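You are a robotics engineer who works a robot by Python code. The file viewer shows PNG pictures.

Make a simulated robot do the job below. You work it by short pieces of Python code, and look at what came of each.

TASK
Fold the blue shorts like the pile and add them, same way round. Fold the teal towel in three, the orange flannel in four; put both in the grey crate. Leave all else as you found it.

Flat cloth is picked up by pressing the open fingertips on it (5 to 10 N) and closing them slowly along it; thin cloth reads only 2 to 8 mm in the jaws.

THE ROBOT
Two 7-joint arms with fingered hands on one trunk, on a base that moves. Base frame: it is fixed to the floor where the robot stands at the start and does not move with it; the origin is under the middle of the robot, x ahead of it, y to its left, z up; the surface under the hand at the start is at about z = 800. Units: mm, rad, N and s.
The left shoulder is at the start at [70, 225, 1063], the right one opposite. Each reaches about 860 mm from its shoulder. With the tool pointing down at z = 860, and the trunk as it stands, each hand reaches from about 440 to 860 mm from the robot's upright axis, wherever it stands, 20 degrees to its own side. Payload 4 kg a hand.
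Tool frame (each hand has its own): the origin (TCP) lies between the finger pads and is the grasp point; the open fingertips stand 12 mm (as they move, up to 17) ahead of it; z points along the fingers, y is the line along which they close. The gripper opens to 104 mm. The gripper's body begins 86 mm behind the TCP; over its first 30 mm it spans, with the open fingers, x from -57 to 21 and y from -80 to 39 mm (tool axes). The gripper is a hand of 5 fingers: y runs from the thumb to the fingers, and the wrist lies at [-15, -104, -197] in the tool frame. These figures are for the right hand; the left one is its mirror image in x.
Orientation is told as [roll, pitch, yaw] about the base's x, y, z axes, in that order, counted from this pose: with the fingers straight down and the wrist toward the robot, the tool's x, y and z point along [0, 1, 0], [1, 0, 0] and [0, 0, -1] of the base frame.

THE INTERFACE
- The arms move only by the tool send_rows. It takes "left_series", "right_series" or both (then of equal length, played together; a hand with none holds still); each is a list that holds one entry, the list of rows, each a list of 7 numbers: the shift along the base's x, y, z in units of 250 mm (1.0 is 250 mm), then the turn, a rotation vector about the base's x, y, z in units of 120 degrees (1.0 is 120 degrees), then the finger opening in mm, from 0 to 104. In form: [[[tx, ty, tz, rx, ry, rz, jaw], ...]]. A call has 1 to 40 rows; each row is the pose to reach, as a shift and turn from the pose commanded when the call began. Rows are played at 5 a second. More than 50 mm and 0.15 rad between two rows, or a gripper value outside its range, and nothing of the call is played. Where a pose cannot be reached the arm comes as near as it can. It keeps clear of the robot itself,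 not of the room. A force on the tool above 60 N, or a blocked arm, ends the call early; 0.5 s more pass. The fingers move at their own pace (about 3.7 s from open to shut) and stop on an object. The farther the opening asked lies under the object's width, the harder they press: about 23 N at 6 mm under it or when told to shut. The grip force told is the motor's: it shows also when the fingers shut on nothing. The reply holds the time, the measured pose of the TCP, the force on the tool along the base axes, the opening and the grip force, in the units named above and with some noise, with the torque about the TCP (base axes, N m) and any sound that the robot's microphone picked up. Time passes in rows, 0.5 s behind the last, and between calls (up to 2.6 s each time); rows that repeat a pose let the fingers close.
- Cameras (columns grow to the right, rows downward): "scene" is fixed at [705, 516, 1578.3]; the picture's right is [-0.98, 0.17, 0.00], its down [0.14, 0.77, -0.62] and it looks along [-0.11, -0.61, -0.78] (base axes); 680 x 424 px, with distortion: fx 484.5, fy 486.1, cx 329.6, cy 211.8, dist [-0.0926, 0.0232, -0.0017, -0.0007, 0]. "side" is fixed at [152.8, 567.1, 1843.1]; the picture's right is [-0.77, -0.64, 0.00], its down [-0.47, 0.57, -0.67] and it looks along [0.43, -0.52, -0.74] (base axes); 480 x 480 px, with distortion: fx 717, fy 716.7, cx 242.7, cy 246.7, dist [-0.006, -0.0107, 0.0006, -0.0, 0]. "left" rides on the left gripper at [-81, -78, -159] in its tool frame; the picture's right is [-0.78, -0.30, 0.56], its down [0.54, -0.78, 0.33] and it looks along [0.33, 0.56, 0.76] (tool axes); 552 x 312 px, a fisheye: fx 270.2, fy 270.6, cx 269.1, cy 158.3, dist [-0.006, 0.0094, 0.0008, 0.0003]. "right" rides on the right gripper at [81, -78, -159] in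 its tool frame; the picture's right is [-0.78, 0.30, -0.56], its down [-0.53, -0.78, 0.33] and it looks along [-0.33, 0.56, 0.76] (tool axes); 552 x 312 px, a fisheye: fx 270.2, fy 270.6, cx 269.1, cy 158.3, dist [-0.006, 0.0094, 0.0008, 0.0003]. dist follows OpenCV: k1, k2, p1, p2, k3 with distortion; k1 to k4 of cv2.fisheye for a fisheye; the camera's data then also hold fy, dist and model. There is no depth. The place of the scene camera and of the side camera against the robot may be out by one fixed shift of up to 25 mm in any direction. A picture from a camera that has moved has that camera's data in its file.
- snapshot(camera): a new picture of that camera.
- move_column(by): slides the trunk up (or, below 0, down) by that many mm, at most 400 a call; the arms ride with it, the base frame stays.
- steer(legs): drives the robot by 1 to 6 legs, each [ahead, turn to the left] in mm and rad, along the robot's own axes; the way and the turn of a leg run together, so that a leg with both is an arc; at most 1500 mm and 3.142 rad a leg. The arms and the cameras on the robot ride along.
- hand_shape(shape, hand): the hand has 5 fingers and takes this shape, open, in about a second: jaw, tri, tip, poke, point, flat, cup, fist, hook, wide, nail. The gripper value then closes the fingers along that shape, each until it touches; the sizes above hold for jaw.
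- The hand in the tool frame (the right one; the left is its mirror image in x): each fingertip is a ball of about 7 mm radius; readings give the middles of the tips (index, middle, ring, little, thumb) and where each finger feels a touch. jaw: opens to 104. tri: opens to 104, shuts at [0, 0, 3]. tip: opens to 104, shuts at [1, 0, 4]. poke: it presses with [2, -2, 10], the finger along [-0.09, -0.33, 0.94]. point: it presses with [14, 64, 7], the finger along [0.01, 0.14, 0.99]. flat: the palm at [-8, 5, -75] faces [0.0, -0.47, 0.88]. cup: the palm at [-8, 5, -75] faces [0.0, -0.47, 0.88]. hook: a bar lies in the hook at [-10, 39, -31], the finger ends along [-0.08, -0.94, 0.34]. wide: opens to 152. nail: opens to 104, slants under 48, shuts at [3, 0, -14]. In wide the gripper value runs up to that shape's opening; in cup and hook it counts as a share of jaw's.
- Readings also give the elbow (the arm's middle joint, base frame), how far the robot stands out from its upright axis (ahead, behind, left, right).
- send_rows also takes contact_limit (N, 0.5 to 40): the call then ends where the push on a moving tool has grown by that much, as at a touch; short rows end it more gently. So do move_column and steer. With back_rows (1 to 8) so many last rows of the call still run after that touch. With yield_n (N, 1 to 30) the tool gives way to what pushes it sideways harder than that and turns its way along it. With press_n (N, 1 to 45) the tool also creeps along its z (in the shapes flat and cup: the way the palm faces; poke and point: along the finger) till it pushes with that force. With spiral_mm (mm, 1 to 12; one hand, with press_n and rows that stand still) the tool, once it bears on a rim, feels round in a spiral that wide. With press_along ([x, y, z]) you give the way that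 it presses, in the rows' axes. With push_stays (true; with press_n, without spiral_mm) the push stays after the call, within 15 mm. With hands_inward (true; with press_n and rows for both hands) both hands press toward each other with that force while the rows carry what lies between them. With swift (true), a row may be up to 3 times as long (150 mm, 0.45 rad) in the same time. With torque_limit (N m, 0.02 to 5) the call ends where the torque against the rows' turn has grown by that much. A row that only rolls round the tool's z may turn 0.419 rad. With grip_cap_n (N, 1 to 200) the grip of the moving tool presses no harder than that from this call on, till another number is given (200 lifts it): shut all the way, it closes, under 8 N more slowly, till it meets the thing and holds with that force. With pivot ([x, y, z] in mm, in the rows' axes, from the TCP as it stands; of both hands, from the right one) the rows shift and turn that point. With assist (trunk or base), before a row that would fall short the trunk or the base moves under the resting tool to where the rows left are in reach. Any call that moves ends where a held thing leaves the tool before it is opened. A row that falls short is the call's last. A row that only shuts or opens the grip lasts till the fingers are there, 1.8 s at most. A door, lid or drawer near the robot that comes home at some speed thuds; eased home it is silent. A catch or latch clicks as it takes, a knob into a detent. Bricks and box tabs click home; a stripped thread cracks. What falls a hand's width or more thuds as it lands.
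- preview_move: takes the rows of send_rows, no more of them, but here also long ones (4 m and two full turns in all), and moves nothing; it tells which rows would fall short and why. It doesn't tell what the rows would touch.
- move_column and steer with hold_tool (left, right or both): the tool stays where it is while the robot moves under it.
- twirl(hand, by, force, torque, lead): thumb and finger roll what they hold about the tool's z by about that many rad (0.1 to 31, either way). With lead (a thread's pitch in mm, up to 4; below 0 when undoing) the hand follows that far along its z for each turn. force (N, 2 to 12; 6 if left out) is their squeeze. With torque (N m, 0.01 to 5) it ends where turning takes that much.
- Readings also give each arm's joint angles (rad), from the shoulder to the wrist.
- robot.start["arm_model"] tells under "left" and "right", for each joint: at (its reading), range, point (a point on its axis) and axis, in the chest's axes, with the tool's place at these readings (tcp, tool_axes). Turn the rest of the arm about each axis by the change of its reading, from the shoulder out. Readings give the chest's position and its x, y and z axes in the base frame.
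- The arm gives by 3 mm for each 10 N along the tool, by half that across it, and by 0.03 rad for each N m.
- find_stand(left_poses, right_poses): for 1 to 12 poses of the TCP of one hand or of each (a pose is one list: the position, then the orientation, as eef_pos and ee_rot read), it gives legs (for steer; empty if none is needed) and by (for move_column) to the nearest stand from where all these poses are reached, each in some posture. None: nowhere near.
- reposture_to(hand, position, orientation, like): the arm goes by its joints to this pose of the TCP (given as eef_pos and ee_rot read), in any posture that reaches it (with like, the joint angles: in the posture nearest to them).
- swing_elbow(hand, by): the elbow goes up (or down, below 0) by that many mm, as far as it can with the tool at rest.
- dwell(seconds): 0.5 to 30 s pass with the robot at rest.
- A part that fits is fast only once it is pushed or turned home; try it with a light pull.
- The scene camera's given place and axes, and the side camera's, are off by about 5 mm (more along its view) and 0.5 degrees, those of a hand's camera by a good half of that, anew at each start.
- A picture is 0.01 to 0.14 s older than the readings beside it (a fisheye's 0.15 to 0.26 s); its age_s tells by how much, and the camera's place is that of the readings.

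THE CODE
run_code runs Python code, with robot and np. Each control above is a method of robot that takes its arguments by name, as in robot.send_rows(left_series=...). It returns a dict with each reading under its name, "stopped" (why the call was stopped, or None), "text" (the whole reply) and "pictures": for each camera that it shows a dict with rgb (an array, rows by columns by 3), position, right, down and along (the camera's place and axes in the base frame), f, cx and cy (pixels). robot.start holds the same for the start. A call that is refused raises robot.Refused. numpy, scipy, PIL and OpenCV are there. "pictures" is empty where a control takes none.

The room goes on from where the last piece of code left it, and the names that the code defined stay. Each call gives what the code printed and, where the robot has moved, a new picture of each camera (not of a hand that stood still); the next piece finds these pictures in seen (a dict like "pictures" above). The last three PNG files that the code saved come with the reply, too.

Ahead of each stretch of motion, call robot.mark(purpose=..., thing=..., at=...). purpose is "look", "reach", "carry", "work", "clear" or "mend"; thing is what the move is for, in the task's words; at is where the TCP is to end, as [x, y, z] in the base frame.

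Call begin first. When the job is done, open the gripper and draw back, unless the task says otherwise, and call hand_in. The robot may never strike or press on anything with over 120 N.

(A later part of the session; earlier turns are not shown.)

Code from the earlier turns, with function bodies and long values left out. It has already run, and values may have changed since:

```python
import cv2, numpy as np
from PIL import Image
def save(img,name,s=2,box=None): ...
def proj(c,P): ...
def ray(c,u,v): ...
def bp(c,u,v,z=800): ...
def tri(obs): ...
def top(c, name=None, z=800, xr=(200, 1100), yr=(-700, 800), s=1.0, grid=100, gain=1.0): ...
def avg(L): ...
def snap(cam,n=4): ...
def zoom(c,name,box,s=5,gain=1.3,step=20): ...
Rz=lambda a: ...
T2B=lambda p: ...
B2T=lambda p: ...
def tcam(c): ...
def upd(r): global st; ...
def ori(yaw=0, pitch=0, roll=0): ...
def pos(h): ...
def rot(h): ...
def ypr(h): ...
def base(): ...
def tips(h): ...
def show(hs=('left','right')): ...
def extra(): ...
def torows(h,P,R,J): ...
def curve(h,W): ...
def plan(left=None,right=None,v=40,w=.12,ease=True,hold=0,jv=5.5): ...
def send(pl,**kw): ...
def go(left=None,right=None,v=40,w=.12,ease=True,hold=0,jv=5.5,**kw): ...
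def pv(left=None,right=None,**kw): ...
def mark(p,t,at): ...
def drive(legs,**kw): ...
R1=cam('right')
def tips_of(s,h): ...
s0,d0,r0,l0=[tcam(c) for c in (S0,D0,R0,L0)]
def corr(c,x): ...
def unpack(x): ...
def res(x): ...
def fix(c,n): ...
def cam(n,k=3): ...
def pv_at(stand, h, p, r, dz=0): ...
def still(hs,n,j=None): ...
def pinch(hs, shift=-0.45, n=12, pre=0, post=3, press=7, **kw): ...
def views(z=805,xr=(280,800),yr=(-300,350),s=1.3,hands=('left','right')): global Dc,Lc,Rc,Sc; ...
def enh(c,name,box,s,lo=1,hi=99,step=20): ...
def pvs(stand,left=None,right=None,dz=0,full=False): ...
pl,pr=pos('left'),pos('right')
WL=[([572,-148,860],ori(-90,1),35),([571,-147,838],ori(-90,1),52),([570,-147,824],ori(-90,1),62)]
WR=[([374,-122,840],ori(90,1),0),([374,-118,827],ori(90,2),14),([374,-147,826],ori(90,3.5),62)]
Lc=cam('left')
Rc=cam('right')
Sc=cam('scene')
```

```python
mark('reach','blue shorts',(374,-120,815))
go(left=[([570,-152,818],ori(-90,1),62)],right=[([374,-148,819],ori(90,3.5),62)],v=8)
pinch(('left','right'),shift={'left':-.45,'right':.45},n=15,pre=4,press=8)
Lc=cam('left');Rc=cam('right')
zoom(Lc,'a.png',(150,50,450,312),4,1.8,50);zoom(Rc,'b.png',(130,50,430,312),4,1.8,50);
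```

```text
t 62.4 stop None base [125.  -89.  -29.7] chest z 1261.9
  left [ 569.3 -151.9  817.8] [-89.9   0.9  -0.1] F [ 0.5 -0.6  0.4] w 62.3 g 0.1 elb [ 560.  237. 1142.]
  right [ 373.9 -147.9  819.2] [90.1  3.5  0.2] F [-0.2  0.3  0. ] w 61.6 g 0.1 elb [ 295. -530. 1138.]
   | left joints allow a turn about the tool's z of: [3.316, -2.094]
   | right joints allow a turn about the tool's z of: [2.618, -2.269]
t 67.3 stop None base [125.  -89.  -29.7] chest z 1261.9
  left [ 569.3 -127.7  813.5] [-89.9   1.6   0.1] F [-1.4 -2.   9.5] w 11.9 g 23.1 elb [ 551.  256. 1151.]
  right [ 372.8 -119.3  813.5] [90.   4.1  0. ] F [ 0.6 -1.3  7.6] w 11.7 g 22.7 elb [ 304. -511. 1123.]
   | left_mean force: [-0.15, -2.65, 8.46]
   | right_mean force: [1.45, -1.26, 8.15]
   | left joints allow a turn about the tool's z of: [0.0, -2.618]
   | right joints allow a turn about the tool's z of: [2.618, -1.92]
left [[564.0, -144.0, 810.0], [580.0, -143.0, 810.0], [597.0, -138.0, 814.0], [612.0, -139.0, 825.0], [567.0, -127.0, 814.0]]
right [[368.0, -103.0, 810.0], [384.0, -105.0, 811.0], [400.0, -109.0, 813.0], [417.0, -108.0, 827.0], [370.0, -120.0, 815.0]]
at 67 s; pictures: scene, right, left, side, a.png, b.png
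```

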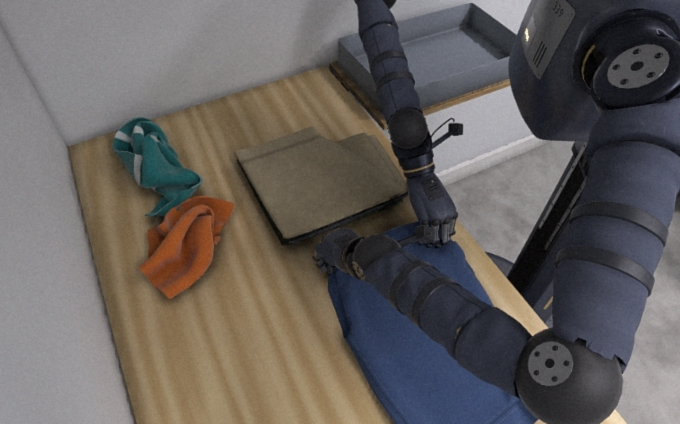

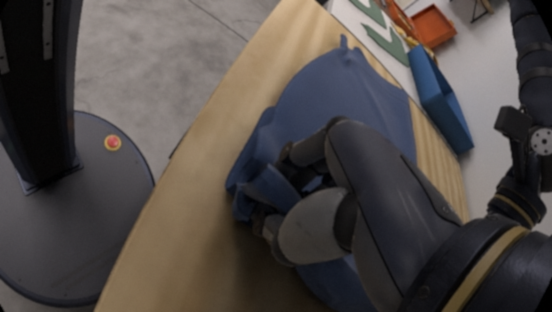

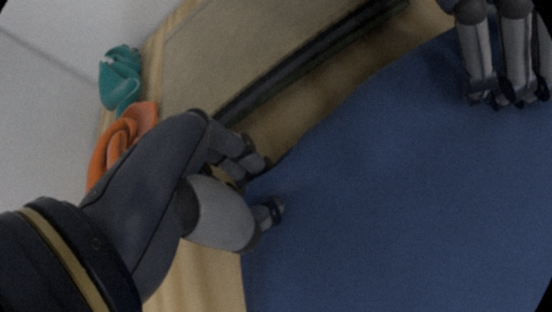

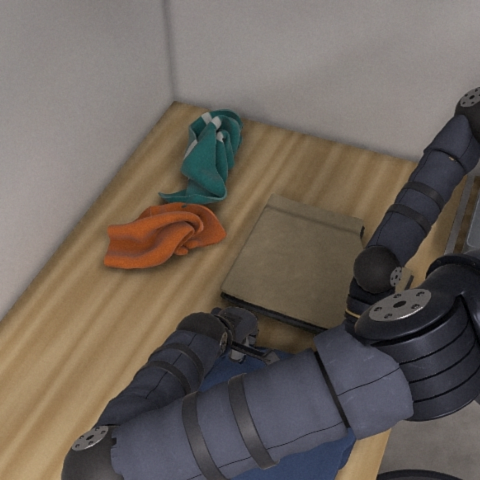

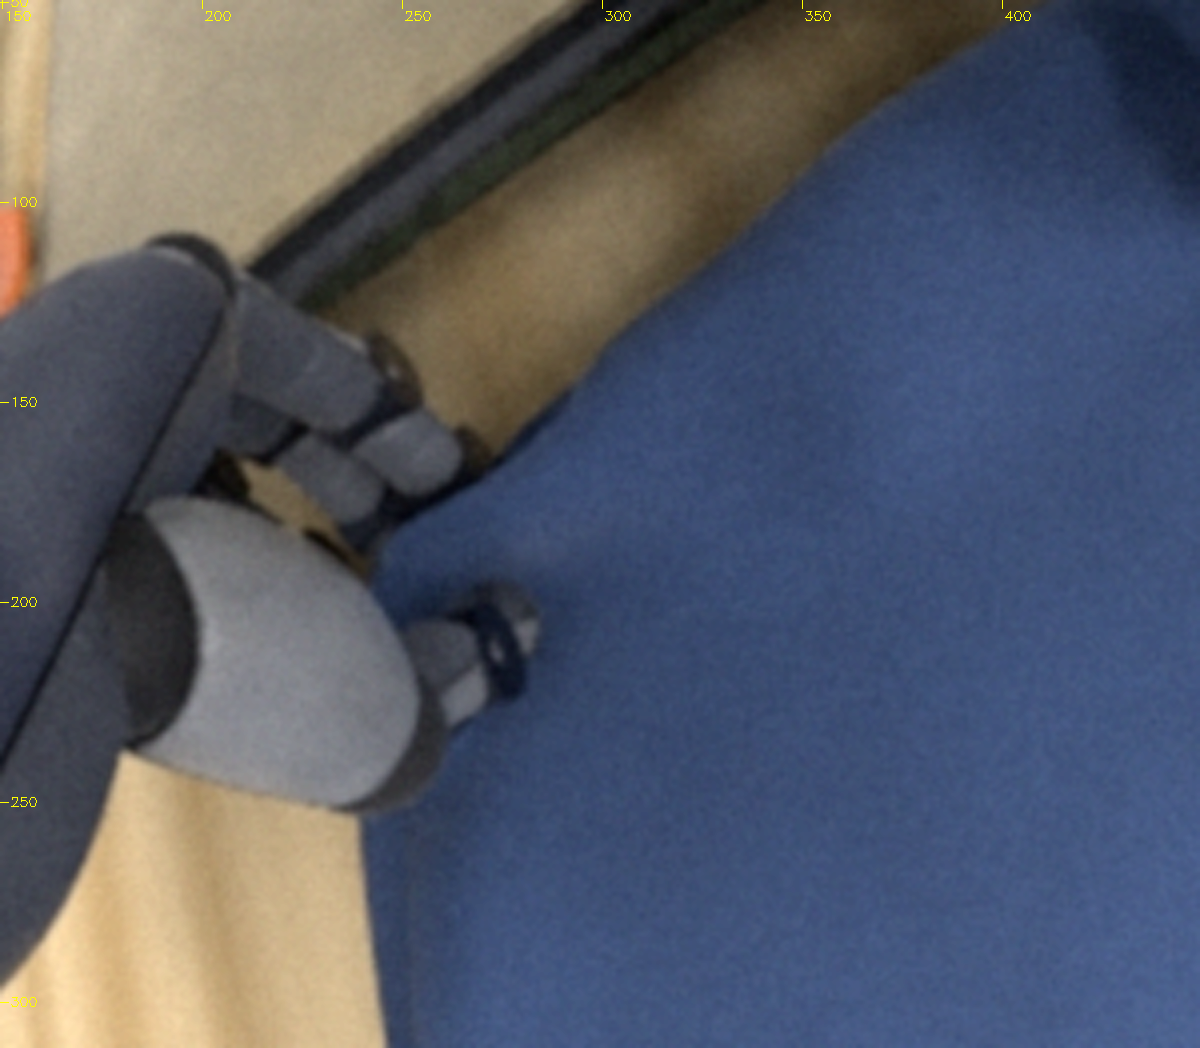

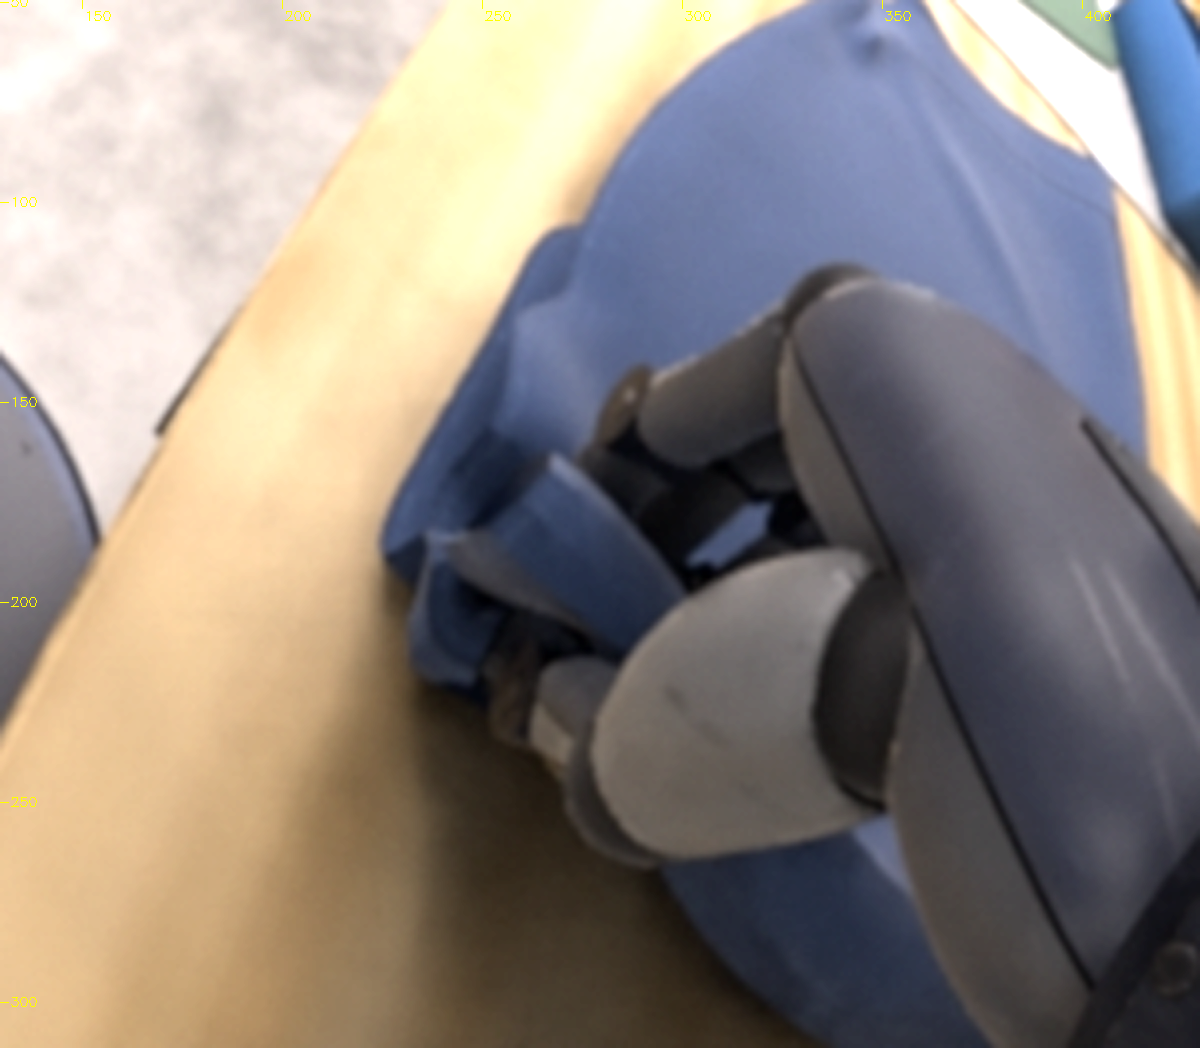

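```python
pl,pr=pos('left'),pos('right')
WL=[(pl+[0,0,22],ori(-90,1),0),(pl+[0,-8,72],ori(-90),0)];WR=[(pr+[0,0,22],ori(90,3),0),(pr+[0,-8,72],ori(90),0)]
mark('carry','blue shorts',WR[-1][0]);go(left=WL,right=WR,v=18)
Lc=cam('left');Rc=cam('right');Sc=cam('scene')
zoom(Lc,'a.png',(150,0,552,312),3.5,1.8,50);zoom(Rc,'b.png',(100,0,500,312),3.5,1.8,50);zoom(Sc,'c.png',(260,160,520,400),5,1.6);
```

```text
t 69.2 stop None base [125.  -89.  -29.7] chest z 1261.9
  left [ 569.8 -132.4  881.1] [-89.9  -0.5   0. ] F [ 0.6  1.2 -0.1] w 7.0 g 22.9 elb [ 555.  264. 1176.]
  right [ 374.  -127.5  882. ] [90.  -0.5  0.2] F [-0.1  0.9 -3. ] w 7.7 g 22.4 elb [ 318. -520. 1166.]
   | left joints allow a turn about the tool's z of: [3.316, -1.745]
   | right joints allow a turn about the tool's z of: [1.047, -1.92]
at 70 s; pictures: scene, right, left, side, a.png, b.png, c.png
```

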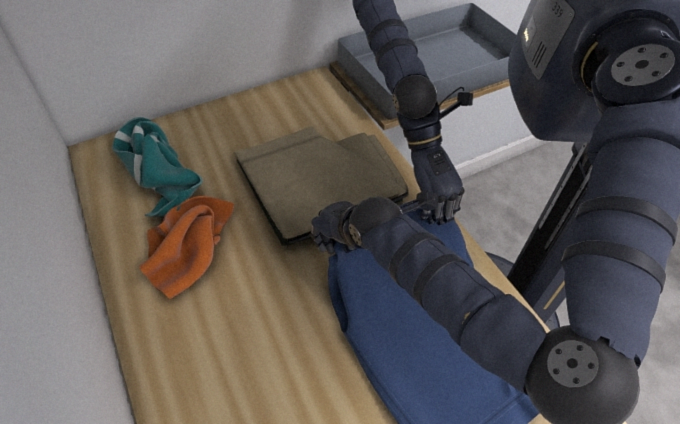

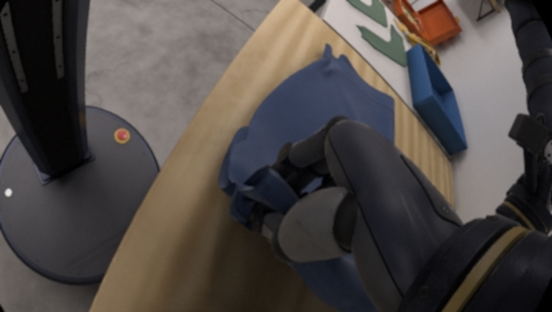

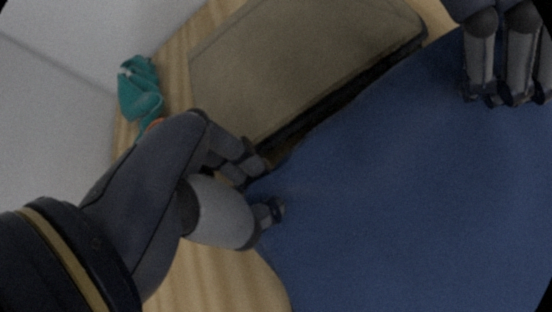

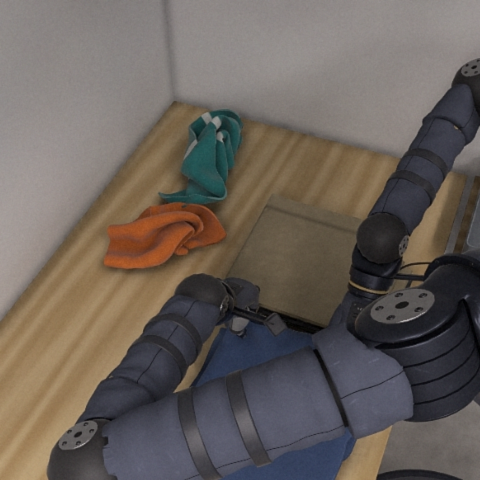

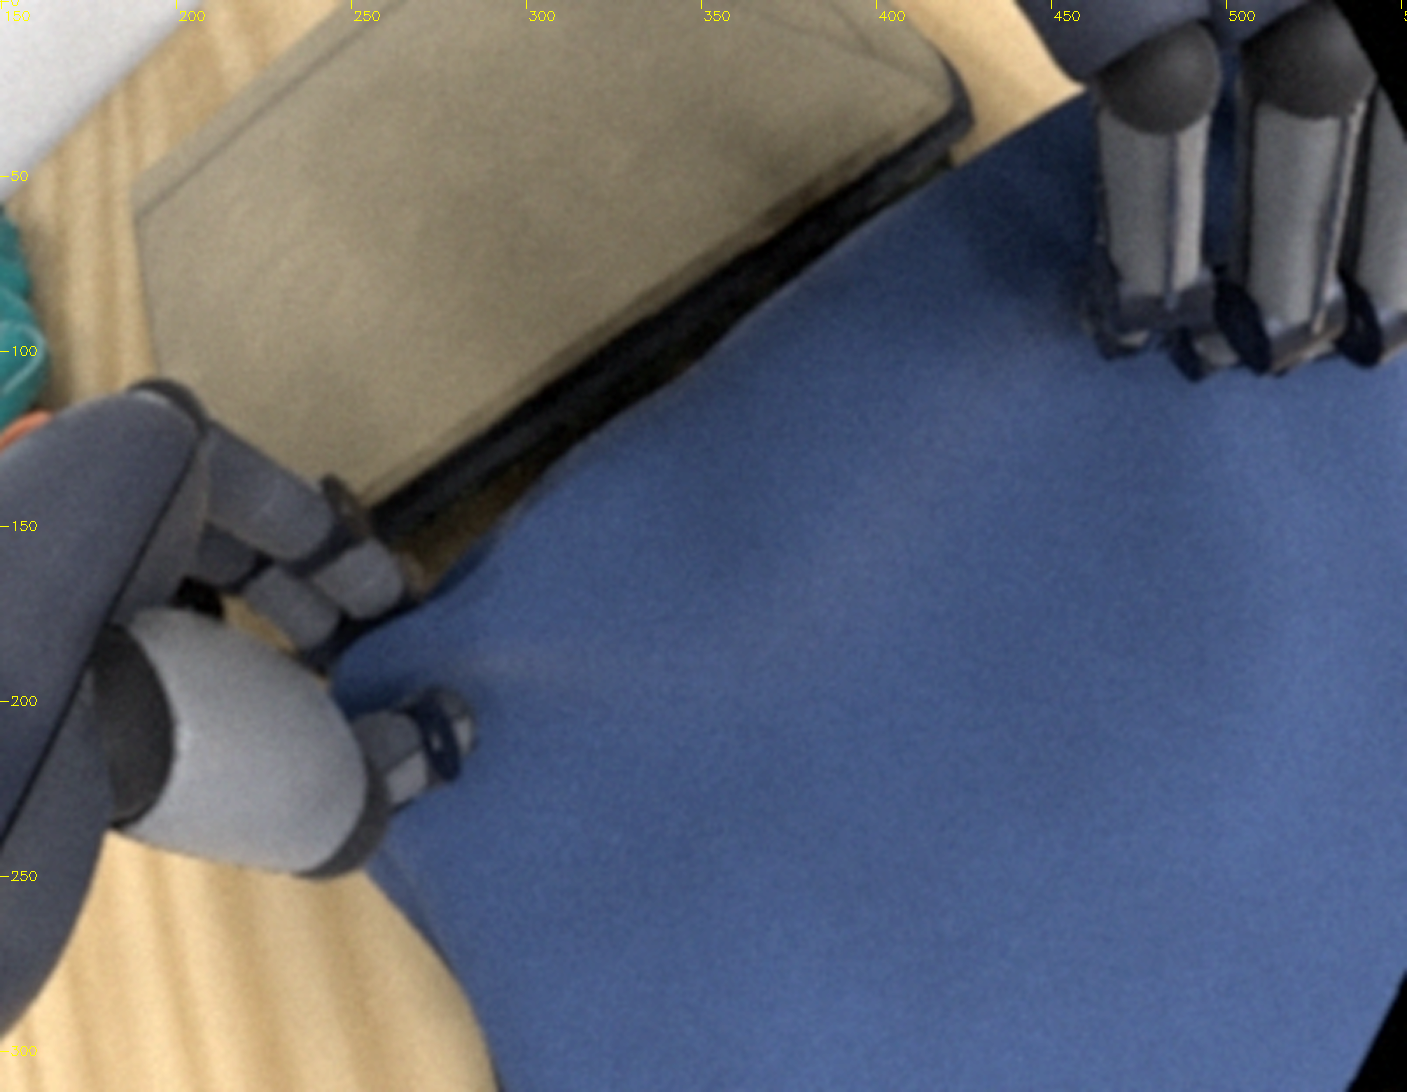

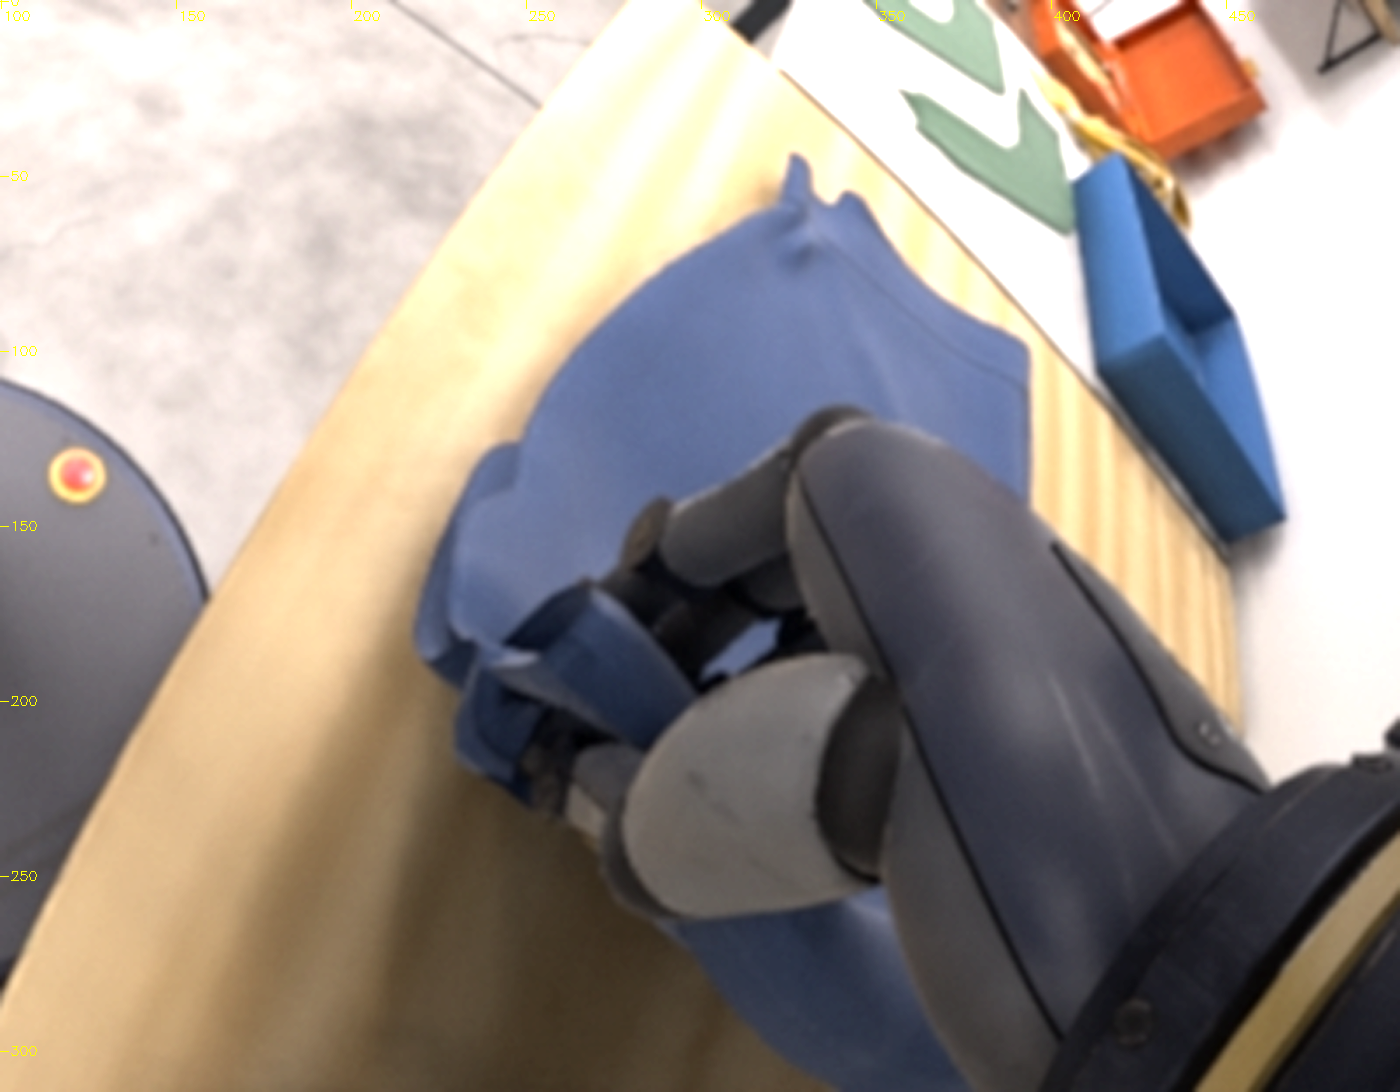

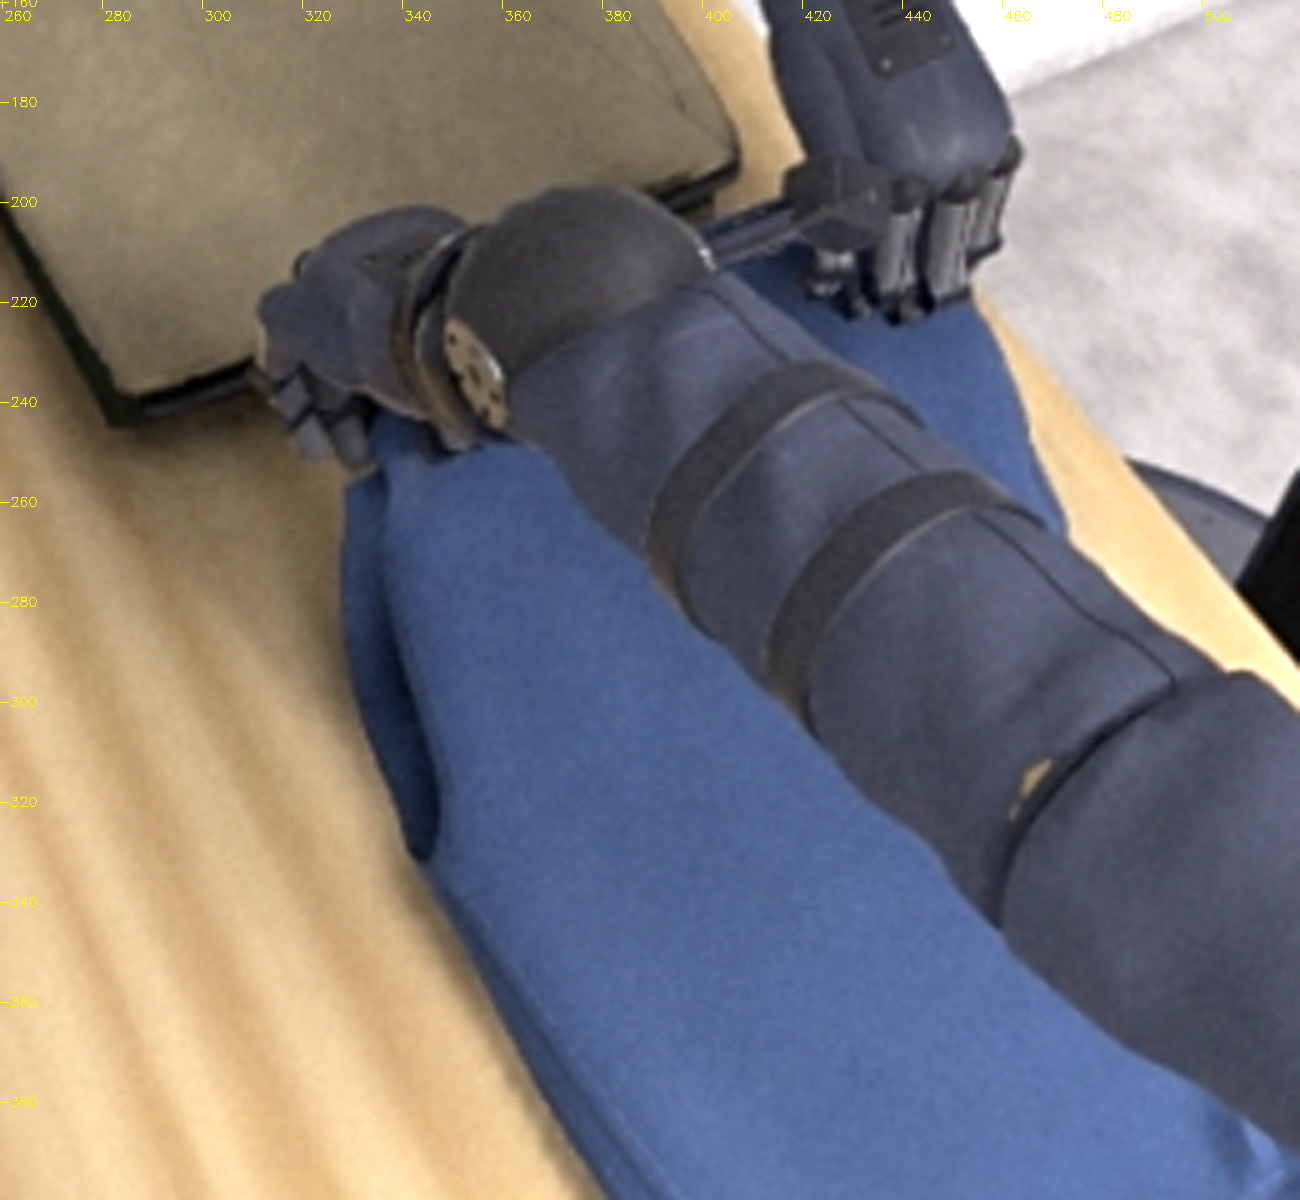

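```python
path=[(-200,935),(-282,945),(-335,897),(-362,850)]
WL=[([573,v-4,z],ori(-90),0) for v,z in path];WR=[([376,v+2,z],ori(90),0) for v,z in path]
pv(left=WL,right=WR,v=25)
mark('carry','blue shorts',WR[-1][0]);go(left=WL,right=WR,v=25)
views(z=826,xr=(280,750),yr=(-560,150),s=1.2,hands=None)
zoom(Lc,'b.png',(0,0,552,312),2.8,1.8,50);zoom(Rc,'c.png',(0,0,552,312),2.8,1.8,50);
```

```text
14 rows: every row is in reach
left fingertips at the last pose, as now bent (base frame): [[654.0, -198.0, 845.0], [669.0, -190.0, 846.0], [682.0, -181.0, 850.0], [698.0, -179.0, 862.0], [652.0, -181.0, 850.0]]
right fingertips at the last pose, as now bent (base frame): [[454.0, -222.0, 845.0], [472.0, -219.0, 846.0], [489.0, -219.0, 850.0], [502.0, -214.0, 862.0], [462.0, -236.0, 850.0]]
t 72.9 stop None base [124.8 -89.  -29.6] chest z 1263.1
  left [ 572.4 -362.9  863.1] [-89.9   0.5   0.4] F [ 0.9 13.8 25.9] w 6.6 g 22.7 elb [ 591.   44. 1113.]
  right [ 374.9 -353.   862.4] [90.4  0.7 -0.7] F [-1.3  5.1 27.6] w 7.9 g 22.9 elb [ 163. -627. 1189.]
   | left joints allow a turn about the tool's z of: [1.745, -2.793]
   | right joints allow a turn about the tool's z of: [0.524, -3.142]
at 74 s; pictures: scene, right, left, side, a.png, b.png, c.png
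```

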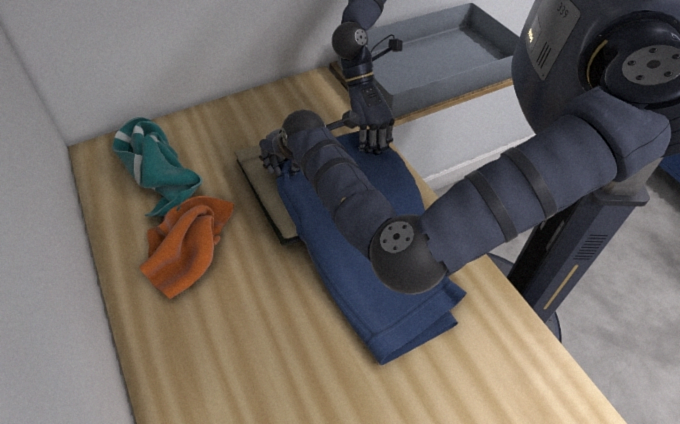

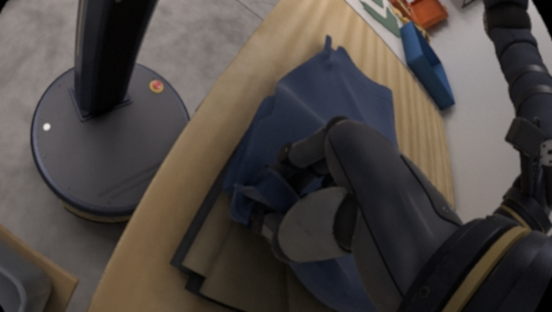

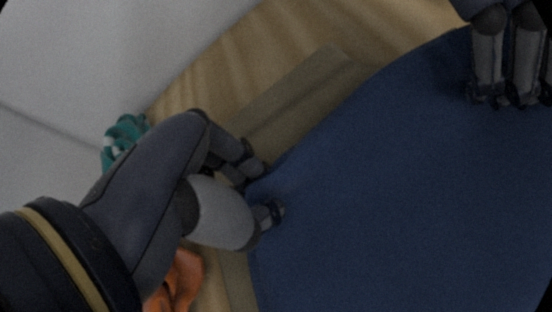

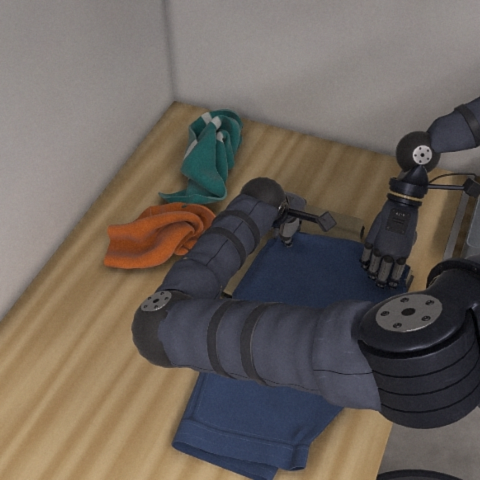

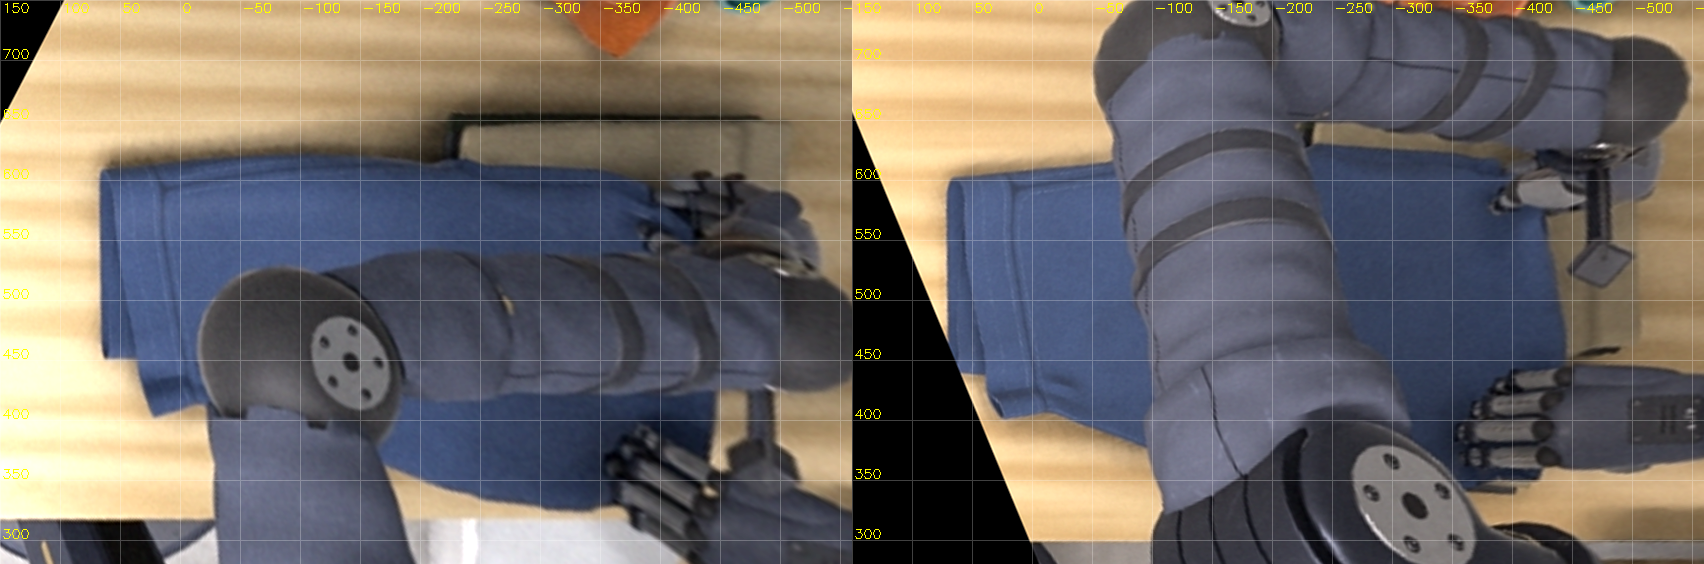

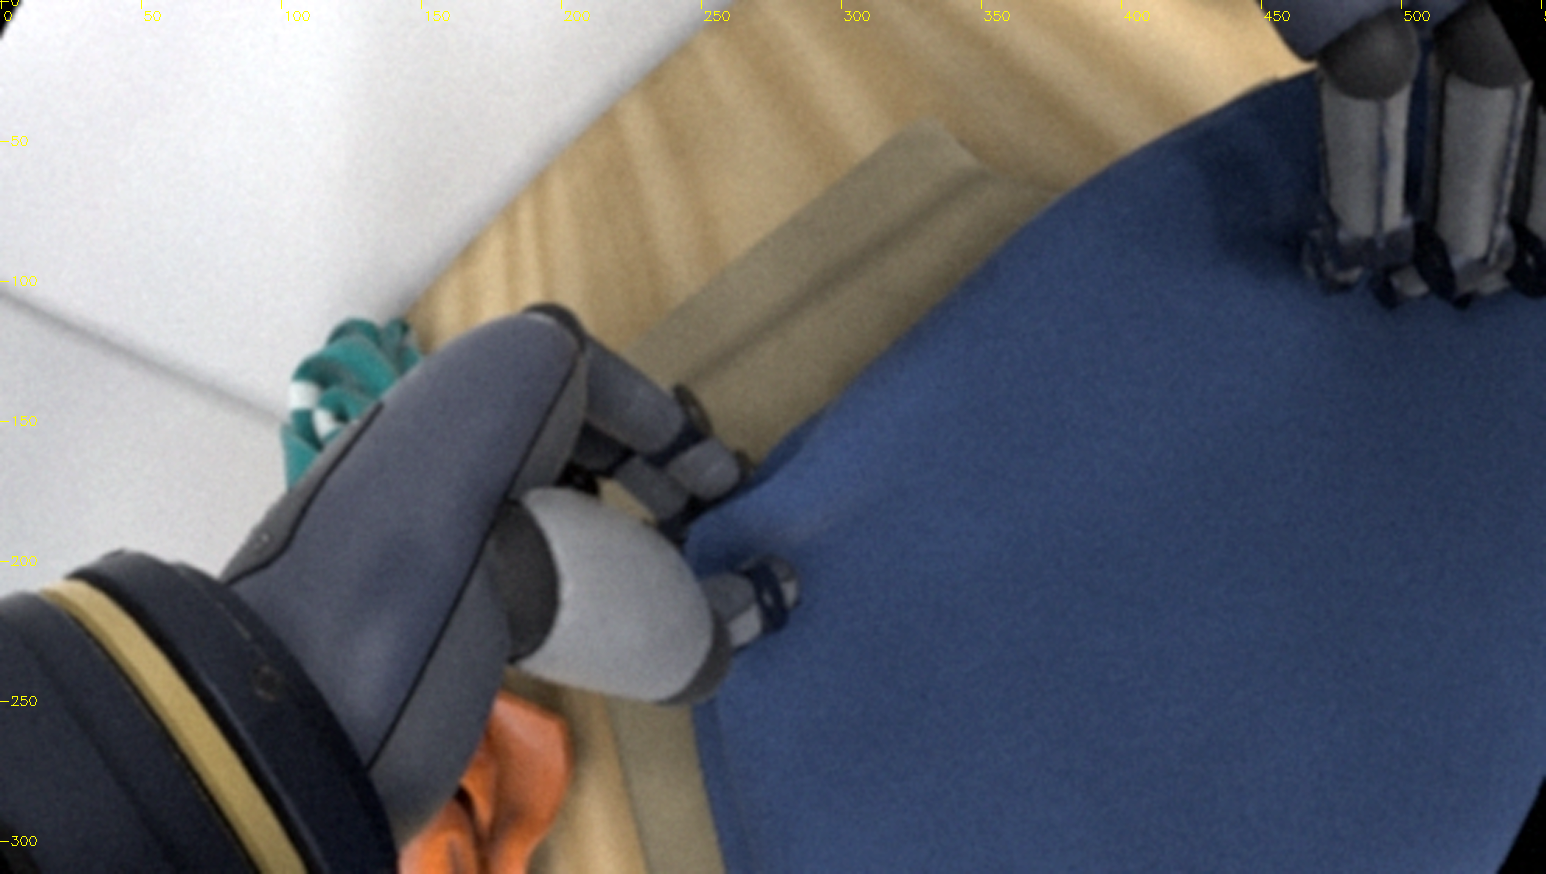

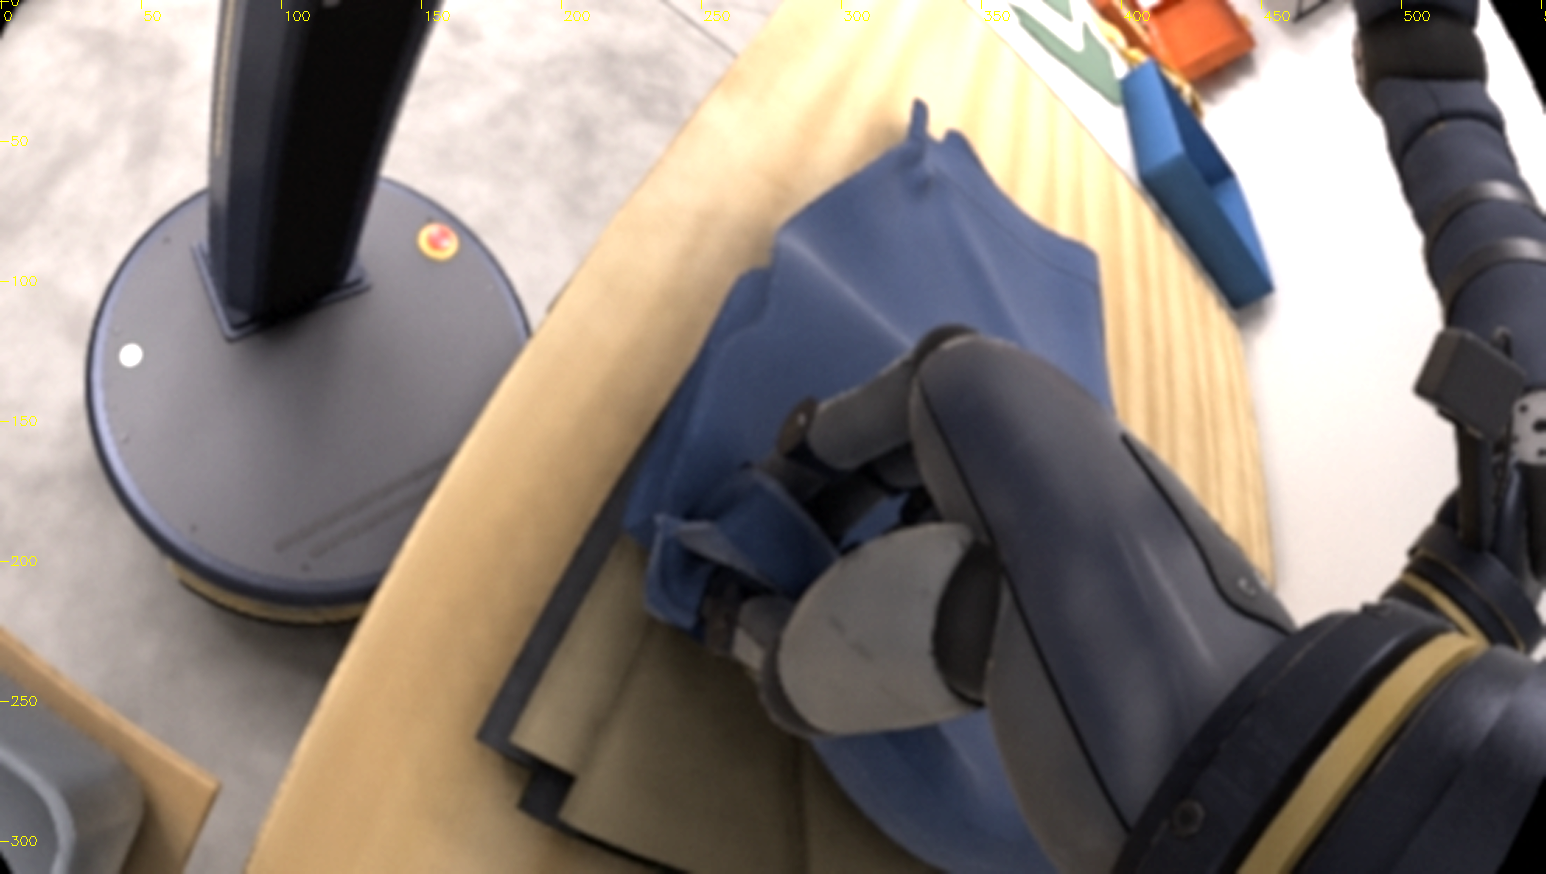

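```python
pl,pr=pos('left'),pos('right')
mark('mend','blue shorts',pr+[0,0,6])
go(left=[(pl+[0,0,19],ori(-90),0)],right=[(pr+[0,0,19],ori(90),0)],v=10,hold=1)
s0c=fix(s0,'scene');d0c=fix(d0,'side');r0c=fix(r0,'right');l0c=fix(l0,'left');R1c=fix(R1,'right')
print(tri([(s0c,283,238),(d0c,221,290),(r0c,191.5,107.5),(R1c,237,36),(l0c,398,22)]))
print(tri([(s0c,364,132),(d0c,402.5,260),(R1c,266,213)]))
print(tri([(s0c,373.5,134),(d0c,411.5,269.5),(R1c,256,222)]))
print(tri([(s0c,404,191),(d0c,367.5,340),(r0c,154,280),(R1c,159,133)]))
Lc=cam('left');print(tri([(s0c,234,151.5),(d0c,272,193)]),tri([(s0c,312,126.5),(d0c,365,222)]))
```

```text
t 75.1 stop None base [125.  -89.  -29.7] chest z 1262.8
  left [ 572.9 -365.8  869.1] [-90.1  -0.4  -0.3] F [0.4 0.6 0.2] w 6.2 g 22.7 elb [ 596.   43. 1121.]
  right [ 375.5 -360.2  869.6] [89.3 -0.7  0.3] F [ 0.7  0.4 -1.8] w 7.7 g 23.0 elb [ 161. -630. 1196.]
   | left joints allow a turn about the tool's z of: [1.745, -2.967]
   | right joints allow a turn about the tool's z of: [2.618, -3.142]
(array([ 649.26614775, -227.82113068,  841.75840423]), [0.8078704234681554, 3.040899798140951, 1.409611297071186, 0.5750796901573825, 1.6693081581478988])
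(array([ 364.47776415, -416.35799757,  839.87305232]), [0.9064127734896735, 2.752410831535943, 3.642106561737256])
(array([ 344.75858978, -406.74092507,  834.14321956]), [0.3678541204359991, 1.459169771870893, 1.7927827088298558])
(array([ 378.09343647, -222.15048122,  840.3167791 ]), [2.992505639923475, 1.4323204878793725, 1.7645437560471358, 0.948583078668154])
(array([ 651.88270291, -493.54086436,  840.21607543]), [0.036452097253131616, 0.03645209725294553]) (array([ 458.33057577, -496.9702031 ,  830.92656847]), [0.7702343364705033, 0.7702343364704809])
at 75 s; pictures: scene, right, left, side
```

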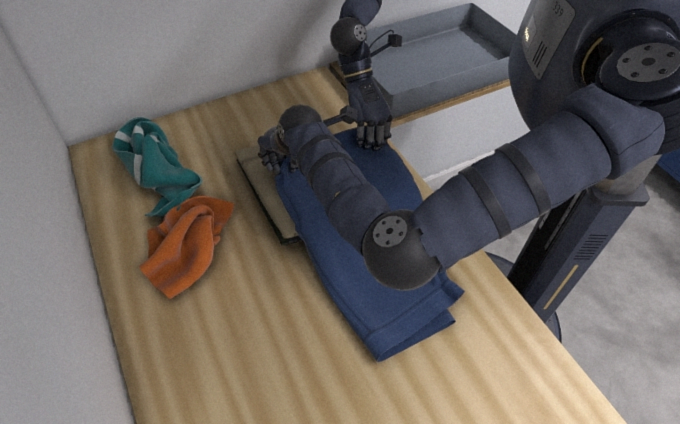

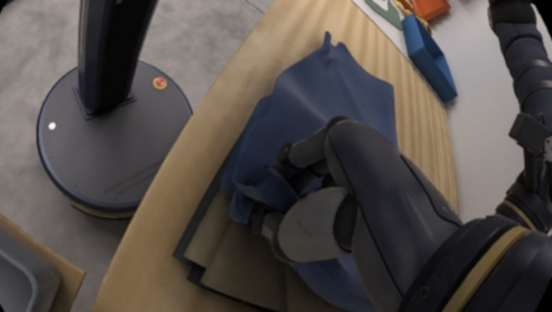

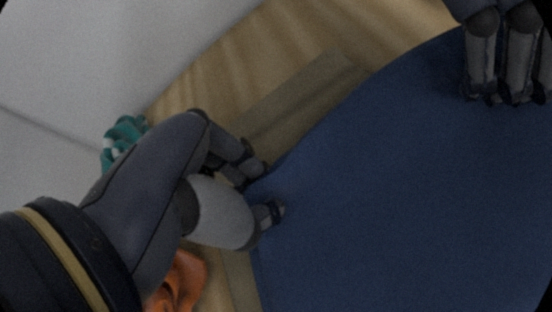

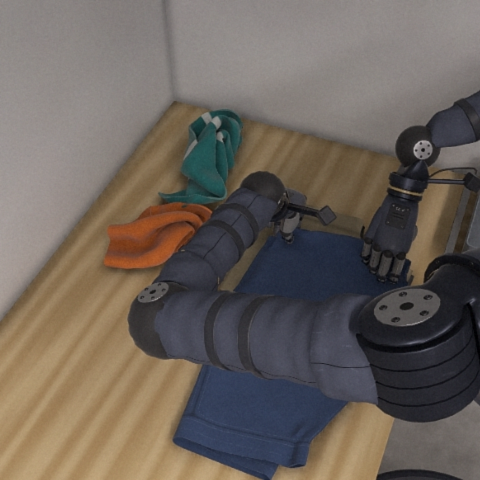

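```python
Sc=cam('scene');Dc=cam('side');Rc=cam('right');Lc=cam('left')
kw=dict(xr=(280,720),yr=(-540,130),s=1.25,grid=50)
Image.fromarray(np.vstack([np.hstack([top(c,None,z=850,gain=1.5,**kw) for c in (Sc,Dc)]),np.hstack([top(c,None,z=843,gain=1.4,**kw) for c in (s0c,d0c)])])).save('a.png')
kw=dict(xr=(330,700),yr=(-200,130),s=2.2,grid=50)
Image.fromarray(np.hstack([top(c,None,z=806,gain=1.7,**kw) for c in (Sc,Dc)])).save('b.png')
Image.fromarray(np.hstack([zoom(Sc,None,(340,260,480,375),6,1.7),zoom(Dc,None,(160,365,320,480),6,1.7)])).save('c.png')
```

```text
at 75 s; pictures: a.png, b.png, c.png
```

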